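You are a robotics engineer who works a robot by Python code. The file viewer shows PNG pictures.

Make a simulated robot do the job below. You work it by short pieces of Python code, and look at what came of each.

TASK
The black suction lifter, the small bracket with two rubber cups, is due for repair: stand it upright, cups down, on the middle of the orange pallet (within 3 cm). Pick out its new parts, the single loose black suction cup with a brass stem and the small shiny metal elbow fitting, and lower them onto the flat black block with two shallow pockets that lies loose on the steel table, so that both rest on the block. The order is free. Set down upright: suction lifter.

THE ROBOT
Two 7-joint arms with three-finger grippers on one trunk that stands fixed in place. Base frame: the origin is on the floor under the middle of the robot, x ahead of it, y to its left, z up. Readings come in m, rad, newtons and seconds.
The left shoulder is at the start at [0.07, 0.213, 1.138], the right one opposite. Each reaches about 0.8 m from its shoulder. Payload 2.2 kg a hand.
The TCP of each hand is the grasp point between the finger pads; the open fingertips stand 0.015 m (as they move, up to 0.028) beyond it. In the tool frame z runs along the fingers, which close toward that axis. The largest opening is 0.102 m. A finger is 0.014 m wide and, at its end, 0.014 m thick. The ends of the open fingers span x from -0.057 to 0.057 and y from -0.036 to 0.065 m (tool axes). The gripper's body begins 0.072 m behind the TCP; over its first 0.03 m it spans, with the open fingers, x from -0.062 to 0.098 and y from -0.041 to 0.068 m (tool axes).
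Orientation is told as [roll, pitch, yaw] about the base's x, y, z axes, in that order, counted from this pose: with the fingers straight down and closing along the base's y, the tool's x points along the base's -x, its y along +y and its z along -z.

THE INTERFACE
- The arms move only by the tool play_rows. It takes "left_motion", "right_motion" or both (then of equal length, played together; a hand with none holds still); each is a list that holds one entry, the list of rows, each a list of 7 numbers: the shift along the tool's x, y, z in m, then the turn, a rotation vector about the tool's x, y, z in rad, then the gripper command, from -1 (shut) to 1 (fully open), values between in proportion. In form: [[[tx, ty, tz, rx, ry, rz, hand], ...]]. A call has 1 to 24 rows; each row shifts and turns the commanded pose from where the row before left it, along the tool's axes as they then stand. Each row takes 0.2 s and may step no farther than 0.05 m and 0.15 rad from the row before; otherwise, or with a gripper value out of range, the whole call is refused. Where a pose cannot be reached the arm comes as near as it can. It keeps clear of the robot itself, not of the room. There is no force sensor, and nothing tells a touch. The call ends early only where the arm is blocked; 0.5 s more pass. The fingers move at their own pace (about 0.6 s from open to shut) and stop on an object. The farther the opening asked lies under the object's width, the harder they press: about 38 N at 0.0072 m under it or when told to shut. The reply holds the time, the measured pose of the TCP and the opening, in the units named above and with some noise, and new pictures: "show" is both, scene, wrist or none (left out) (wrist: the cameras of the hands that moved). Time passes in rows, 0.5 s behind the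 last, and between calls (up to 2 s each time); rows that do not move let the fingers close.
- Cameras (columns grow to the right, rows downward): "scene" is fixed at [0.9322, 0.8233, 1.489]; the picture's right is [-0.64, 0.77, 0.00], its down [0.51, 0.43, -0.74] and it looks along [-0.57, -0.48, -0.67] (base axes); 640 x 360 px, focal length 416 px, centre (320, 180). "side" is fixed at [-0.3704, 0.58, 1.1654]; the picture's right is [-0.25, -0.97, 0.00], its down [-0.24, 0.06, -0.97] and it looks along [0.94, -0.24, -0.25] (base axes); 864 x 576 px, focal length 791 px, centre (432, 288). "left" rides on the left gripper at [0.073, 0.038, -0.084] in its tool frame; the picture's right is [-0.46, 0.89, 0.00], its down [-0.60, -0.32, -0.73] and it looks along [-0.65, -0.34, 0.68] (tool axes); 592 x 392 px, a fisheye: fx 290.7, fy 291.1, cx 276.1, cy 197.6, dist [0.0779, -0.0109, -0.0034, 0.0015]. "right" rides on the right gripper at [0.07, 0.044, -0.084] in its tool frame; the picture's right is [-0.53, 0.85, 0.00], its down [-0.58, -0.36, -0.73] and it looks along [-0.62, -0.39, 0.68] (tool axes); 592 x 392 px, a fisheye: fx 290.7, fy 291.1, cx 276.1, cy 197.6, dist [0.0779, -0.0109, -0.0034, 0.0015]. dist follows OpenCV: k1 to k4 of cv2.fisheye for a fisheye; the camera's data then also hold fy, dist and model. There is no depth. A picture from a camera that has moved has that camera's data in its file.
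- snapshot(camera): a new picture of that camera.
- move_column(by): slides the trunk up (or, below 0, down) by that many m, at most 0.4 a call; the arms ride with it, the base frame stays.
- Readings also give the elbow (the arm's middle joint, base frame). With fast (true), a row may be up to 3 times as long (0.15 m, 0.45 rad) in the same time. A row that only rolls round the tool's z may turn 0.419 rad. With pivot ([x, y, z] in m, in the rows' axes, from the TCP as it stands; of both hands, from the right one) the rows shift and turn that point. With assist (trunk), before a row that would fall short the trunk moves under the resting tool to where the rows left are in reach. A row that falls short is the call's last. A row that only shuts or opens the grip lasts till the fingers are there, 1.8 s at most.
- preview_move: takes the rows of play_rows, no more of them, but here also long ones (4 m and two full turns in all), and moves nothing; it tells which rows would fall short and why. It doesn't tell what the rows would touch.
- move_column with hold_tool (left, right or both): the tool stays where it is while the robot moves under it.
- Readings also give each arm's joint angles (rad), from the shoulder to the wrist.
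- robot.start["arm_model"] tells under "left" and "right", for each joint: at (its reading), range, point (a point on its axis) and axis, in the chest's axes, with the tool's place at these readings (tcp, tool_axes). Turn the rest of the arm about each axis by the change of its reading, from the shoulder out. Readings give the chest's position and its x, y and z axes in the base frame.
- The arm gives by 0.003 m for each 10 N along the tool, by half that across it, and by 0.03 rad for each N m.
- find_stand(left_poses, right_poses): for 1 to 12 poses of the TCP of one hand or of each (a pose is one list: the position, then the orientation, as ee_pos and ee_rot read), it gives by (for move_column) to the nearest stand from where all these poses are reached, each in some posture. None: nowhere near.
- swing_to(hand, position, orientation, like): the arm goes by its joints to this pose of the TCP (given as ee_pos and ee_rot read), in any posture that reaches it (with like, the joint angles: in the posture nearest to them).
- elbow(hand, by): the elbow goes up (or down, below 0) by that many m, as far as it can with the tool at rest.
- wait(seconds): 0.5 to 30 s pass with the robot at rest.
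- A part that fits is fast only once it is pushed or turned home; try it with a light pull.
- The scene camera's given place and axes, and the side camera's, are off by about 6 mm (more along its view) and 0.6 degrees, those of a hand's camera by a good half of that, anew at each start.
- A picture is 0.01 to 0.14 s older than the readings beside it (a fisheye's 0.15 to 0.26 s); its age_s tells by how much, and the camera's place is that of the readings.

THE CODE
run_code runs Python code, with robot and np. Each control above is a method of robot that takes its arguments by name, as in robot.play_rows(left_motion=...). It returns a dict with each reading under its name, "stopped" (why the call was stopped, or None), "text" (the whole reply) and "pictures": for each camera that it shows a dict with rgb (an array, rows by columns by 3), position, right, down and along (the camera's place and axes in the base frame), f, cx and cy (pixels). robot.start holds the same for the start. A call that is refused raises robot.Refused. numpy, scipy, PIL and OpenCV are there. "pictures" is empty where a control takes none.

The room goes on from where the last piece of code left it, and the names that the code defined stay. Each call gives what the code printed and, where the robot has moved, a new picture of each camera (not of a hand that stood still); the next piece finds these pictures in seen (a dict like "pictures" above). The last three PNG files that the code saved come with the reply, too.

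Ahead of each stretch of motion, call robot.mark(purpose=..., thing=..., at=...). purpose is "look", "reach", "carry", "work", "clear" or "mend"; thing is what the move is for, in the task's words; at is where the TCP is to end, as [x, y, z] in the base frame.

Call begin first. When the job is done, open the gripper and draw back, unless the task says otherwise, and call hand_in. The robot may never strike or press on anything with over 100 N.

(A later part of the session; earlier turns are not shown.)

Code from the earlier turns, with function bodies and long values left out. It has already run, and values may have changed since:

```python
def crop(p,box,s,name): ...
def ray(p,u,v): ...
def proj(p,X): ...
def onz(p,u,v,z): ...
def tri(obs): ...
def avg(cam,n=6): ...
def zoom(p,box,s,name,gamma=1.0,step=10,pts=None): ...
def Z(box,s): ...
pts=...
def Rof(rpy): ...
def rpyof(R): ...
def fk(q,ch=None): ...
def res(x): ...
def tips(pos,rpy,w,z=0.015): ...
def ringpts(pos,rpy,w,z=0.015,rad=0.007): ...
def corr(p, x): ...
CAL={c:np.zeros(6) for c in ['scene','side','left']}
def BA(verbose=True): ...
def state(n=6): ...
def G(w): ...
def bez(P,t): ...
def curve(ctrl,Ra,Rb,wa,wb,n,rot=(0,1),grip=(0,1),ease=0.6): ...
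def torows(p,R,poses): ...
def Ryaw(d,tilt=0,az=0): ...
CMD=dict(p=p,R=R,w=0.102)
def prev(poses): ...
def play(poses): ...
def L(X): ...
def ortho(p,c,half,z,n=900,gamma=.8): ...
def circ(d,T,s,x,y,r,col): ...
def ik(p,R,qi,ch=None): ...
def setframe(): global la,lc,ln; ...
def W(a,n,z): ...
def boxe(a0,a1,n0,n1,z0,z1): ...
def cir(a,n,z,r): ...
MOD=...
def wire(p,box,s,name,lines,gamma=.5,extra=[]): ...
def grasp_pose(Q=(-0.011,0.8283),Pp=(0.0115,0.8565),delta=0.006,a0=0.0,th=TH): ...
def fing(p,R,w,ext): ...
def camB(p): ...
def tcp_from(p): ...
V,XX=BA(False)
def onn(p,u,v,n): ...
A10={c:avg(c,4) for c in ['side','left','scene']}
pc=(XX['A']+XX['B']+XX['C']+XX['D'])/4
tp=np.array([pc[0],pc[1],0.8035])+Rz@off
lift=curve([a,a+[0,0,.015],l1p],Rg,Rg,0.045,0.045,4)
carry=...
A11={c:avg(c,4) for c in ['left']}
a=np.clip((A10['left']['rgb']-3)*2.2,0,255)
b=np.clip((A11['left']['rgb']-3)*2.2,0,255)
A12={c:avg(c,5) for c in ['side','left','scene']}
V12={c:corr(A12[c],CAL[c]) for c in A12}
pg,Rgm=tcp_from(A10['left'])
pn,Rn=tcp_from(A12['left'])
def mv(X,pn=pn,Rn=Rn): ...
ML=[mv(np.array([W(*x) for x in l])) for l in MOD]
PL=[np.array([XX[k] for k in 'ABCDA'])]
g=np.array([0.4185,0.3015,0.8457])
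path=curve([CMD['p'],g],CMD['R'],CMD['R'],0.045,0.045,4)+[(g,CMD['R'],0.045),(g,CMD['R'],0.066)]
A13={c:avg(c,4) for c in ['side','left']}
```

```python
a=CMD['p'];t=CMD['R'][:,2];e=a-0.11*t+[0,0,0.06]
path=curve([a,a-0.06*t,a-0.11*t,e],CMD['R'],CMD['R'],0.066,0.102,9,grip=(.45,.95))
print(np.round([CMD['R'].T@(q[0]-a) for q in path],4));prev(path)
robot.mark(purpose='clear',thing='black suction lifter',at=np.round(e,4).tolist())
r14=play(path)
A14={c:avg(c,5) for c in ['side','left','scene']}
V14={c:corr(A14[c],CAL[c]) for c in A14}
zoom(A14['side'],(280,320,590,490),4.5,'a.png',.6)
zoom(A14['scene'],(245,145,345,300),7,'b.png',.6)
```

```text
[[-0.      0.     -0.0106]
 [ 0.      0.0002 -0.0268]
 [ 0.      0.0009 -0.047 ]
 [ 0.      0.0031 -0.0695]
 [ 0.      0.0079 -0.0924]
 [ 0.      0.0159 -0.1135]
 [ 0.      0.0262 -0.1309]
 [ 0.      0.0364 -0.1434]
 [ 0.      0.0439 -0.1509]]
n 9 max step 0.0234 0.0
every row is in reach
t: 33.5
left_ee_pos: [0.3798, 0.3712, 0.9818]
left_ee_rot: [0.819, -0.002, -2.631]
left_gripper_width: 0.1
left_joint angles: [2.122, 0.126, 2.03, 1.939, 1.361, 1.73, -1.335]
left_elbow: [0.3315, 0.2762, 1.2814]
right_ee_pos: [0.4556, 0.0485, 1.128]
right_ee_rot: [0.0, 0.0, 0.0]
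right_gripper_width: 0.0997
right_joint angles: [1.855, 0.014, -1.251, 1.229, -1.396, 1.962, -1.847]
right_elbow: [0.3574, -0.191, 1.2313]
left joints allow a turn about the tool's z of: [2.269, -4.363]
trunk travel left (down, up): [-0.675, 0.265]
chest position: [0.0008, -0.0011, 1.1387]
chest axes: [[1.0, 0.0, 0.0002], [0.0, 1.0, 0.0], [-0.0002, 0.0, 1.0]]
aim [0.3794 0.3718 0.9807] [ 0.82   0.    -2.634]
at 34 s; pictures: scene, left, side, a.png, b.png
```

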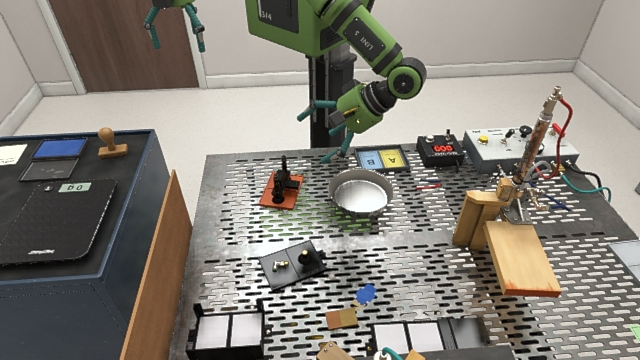

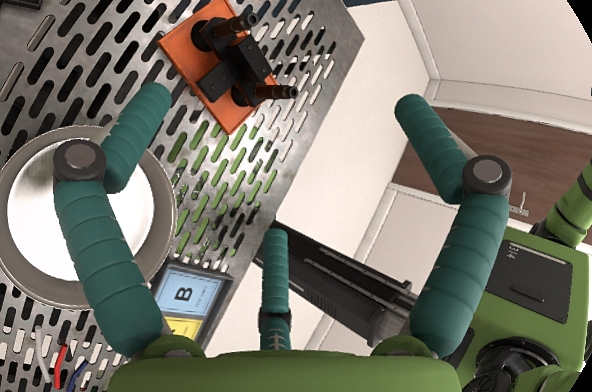

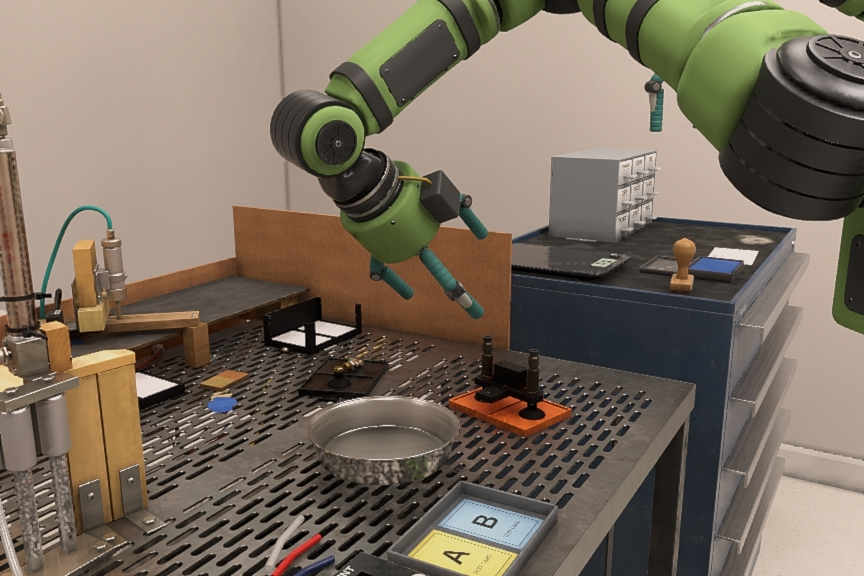

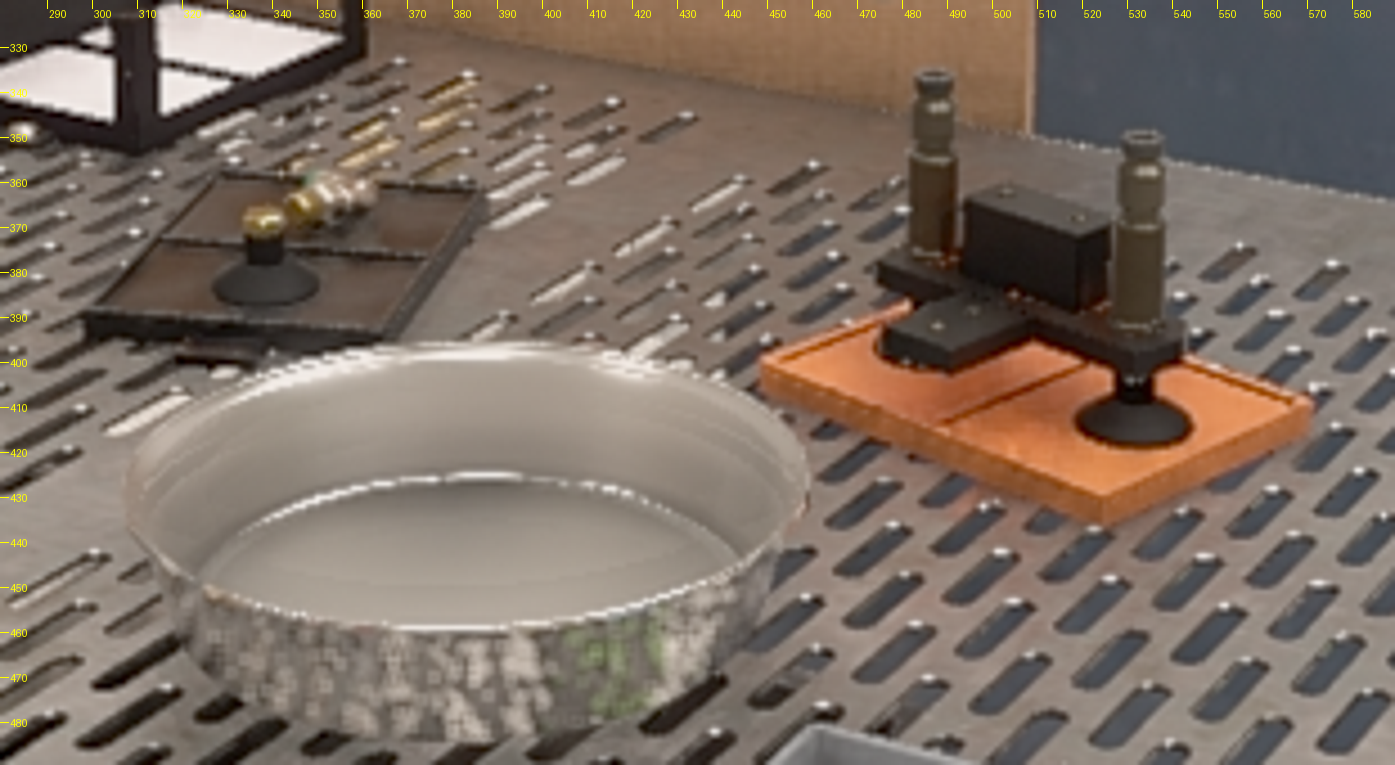

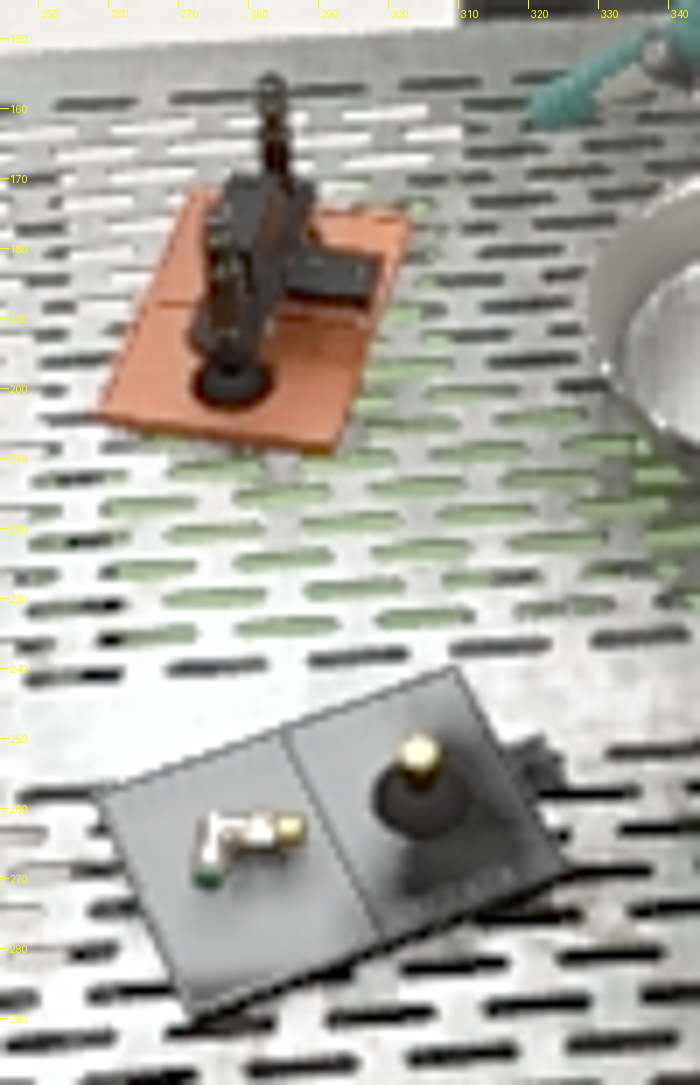

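```python
za=Z((280,320),4.5);zb=Z((245,145),7)
s1_,e1=tri([(V14['side'],*za(1141,137)),(V14['scene'],*zb(271,84)),(V14['left'],293,92)])
s2_,e2=tri([(V14['side'],*za(934,76)),(V14['scene'],*zb(219,217)),(V14['left'],252,18)])
print(s1_,e1,s2_,e2);c=(s1_+s2_)/2;print('offset from pallet middle',(c-pc)[:2],np.linalg.norm((c-pc)[:2]))
for k,uv in dict(E=(455,665),F=(572,872),G=(195,1018),H=(95,797)).items():
    print(k,(onz(V14['scene'],*zb(*uv),XX[k][2])-onz(V14['scene'],*pts[k]['scene'],XX[k][2])).round(4))
```

```text
[0.39863089 0.2681125  0.88051043] [array([ 0.6, -0. ]), array([ 0. , -0.7]), array([-2.4, -1.1])] [0.45878273 0.30148658 0.87999667] [array([ 0.6, -0.1]), array([-0.3, -0.7]), array([-3.2, -0.2])]
offset from pallet middle [0.00027843 0.00014753] 0.0003151023410856307
E [ 0.0017 -0.002   0.    ]
F [ 0.0022 -0.0009 -0.    ]
G [ 0.0021 -0.001  -0.    ]
H [ 0.0021 -0.002   0.    ]
at 34 s; pictures: none, as the robot has not moved
```

Request:
hand_in()

```text
Handed in.
```

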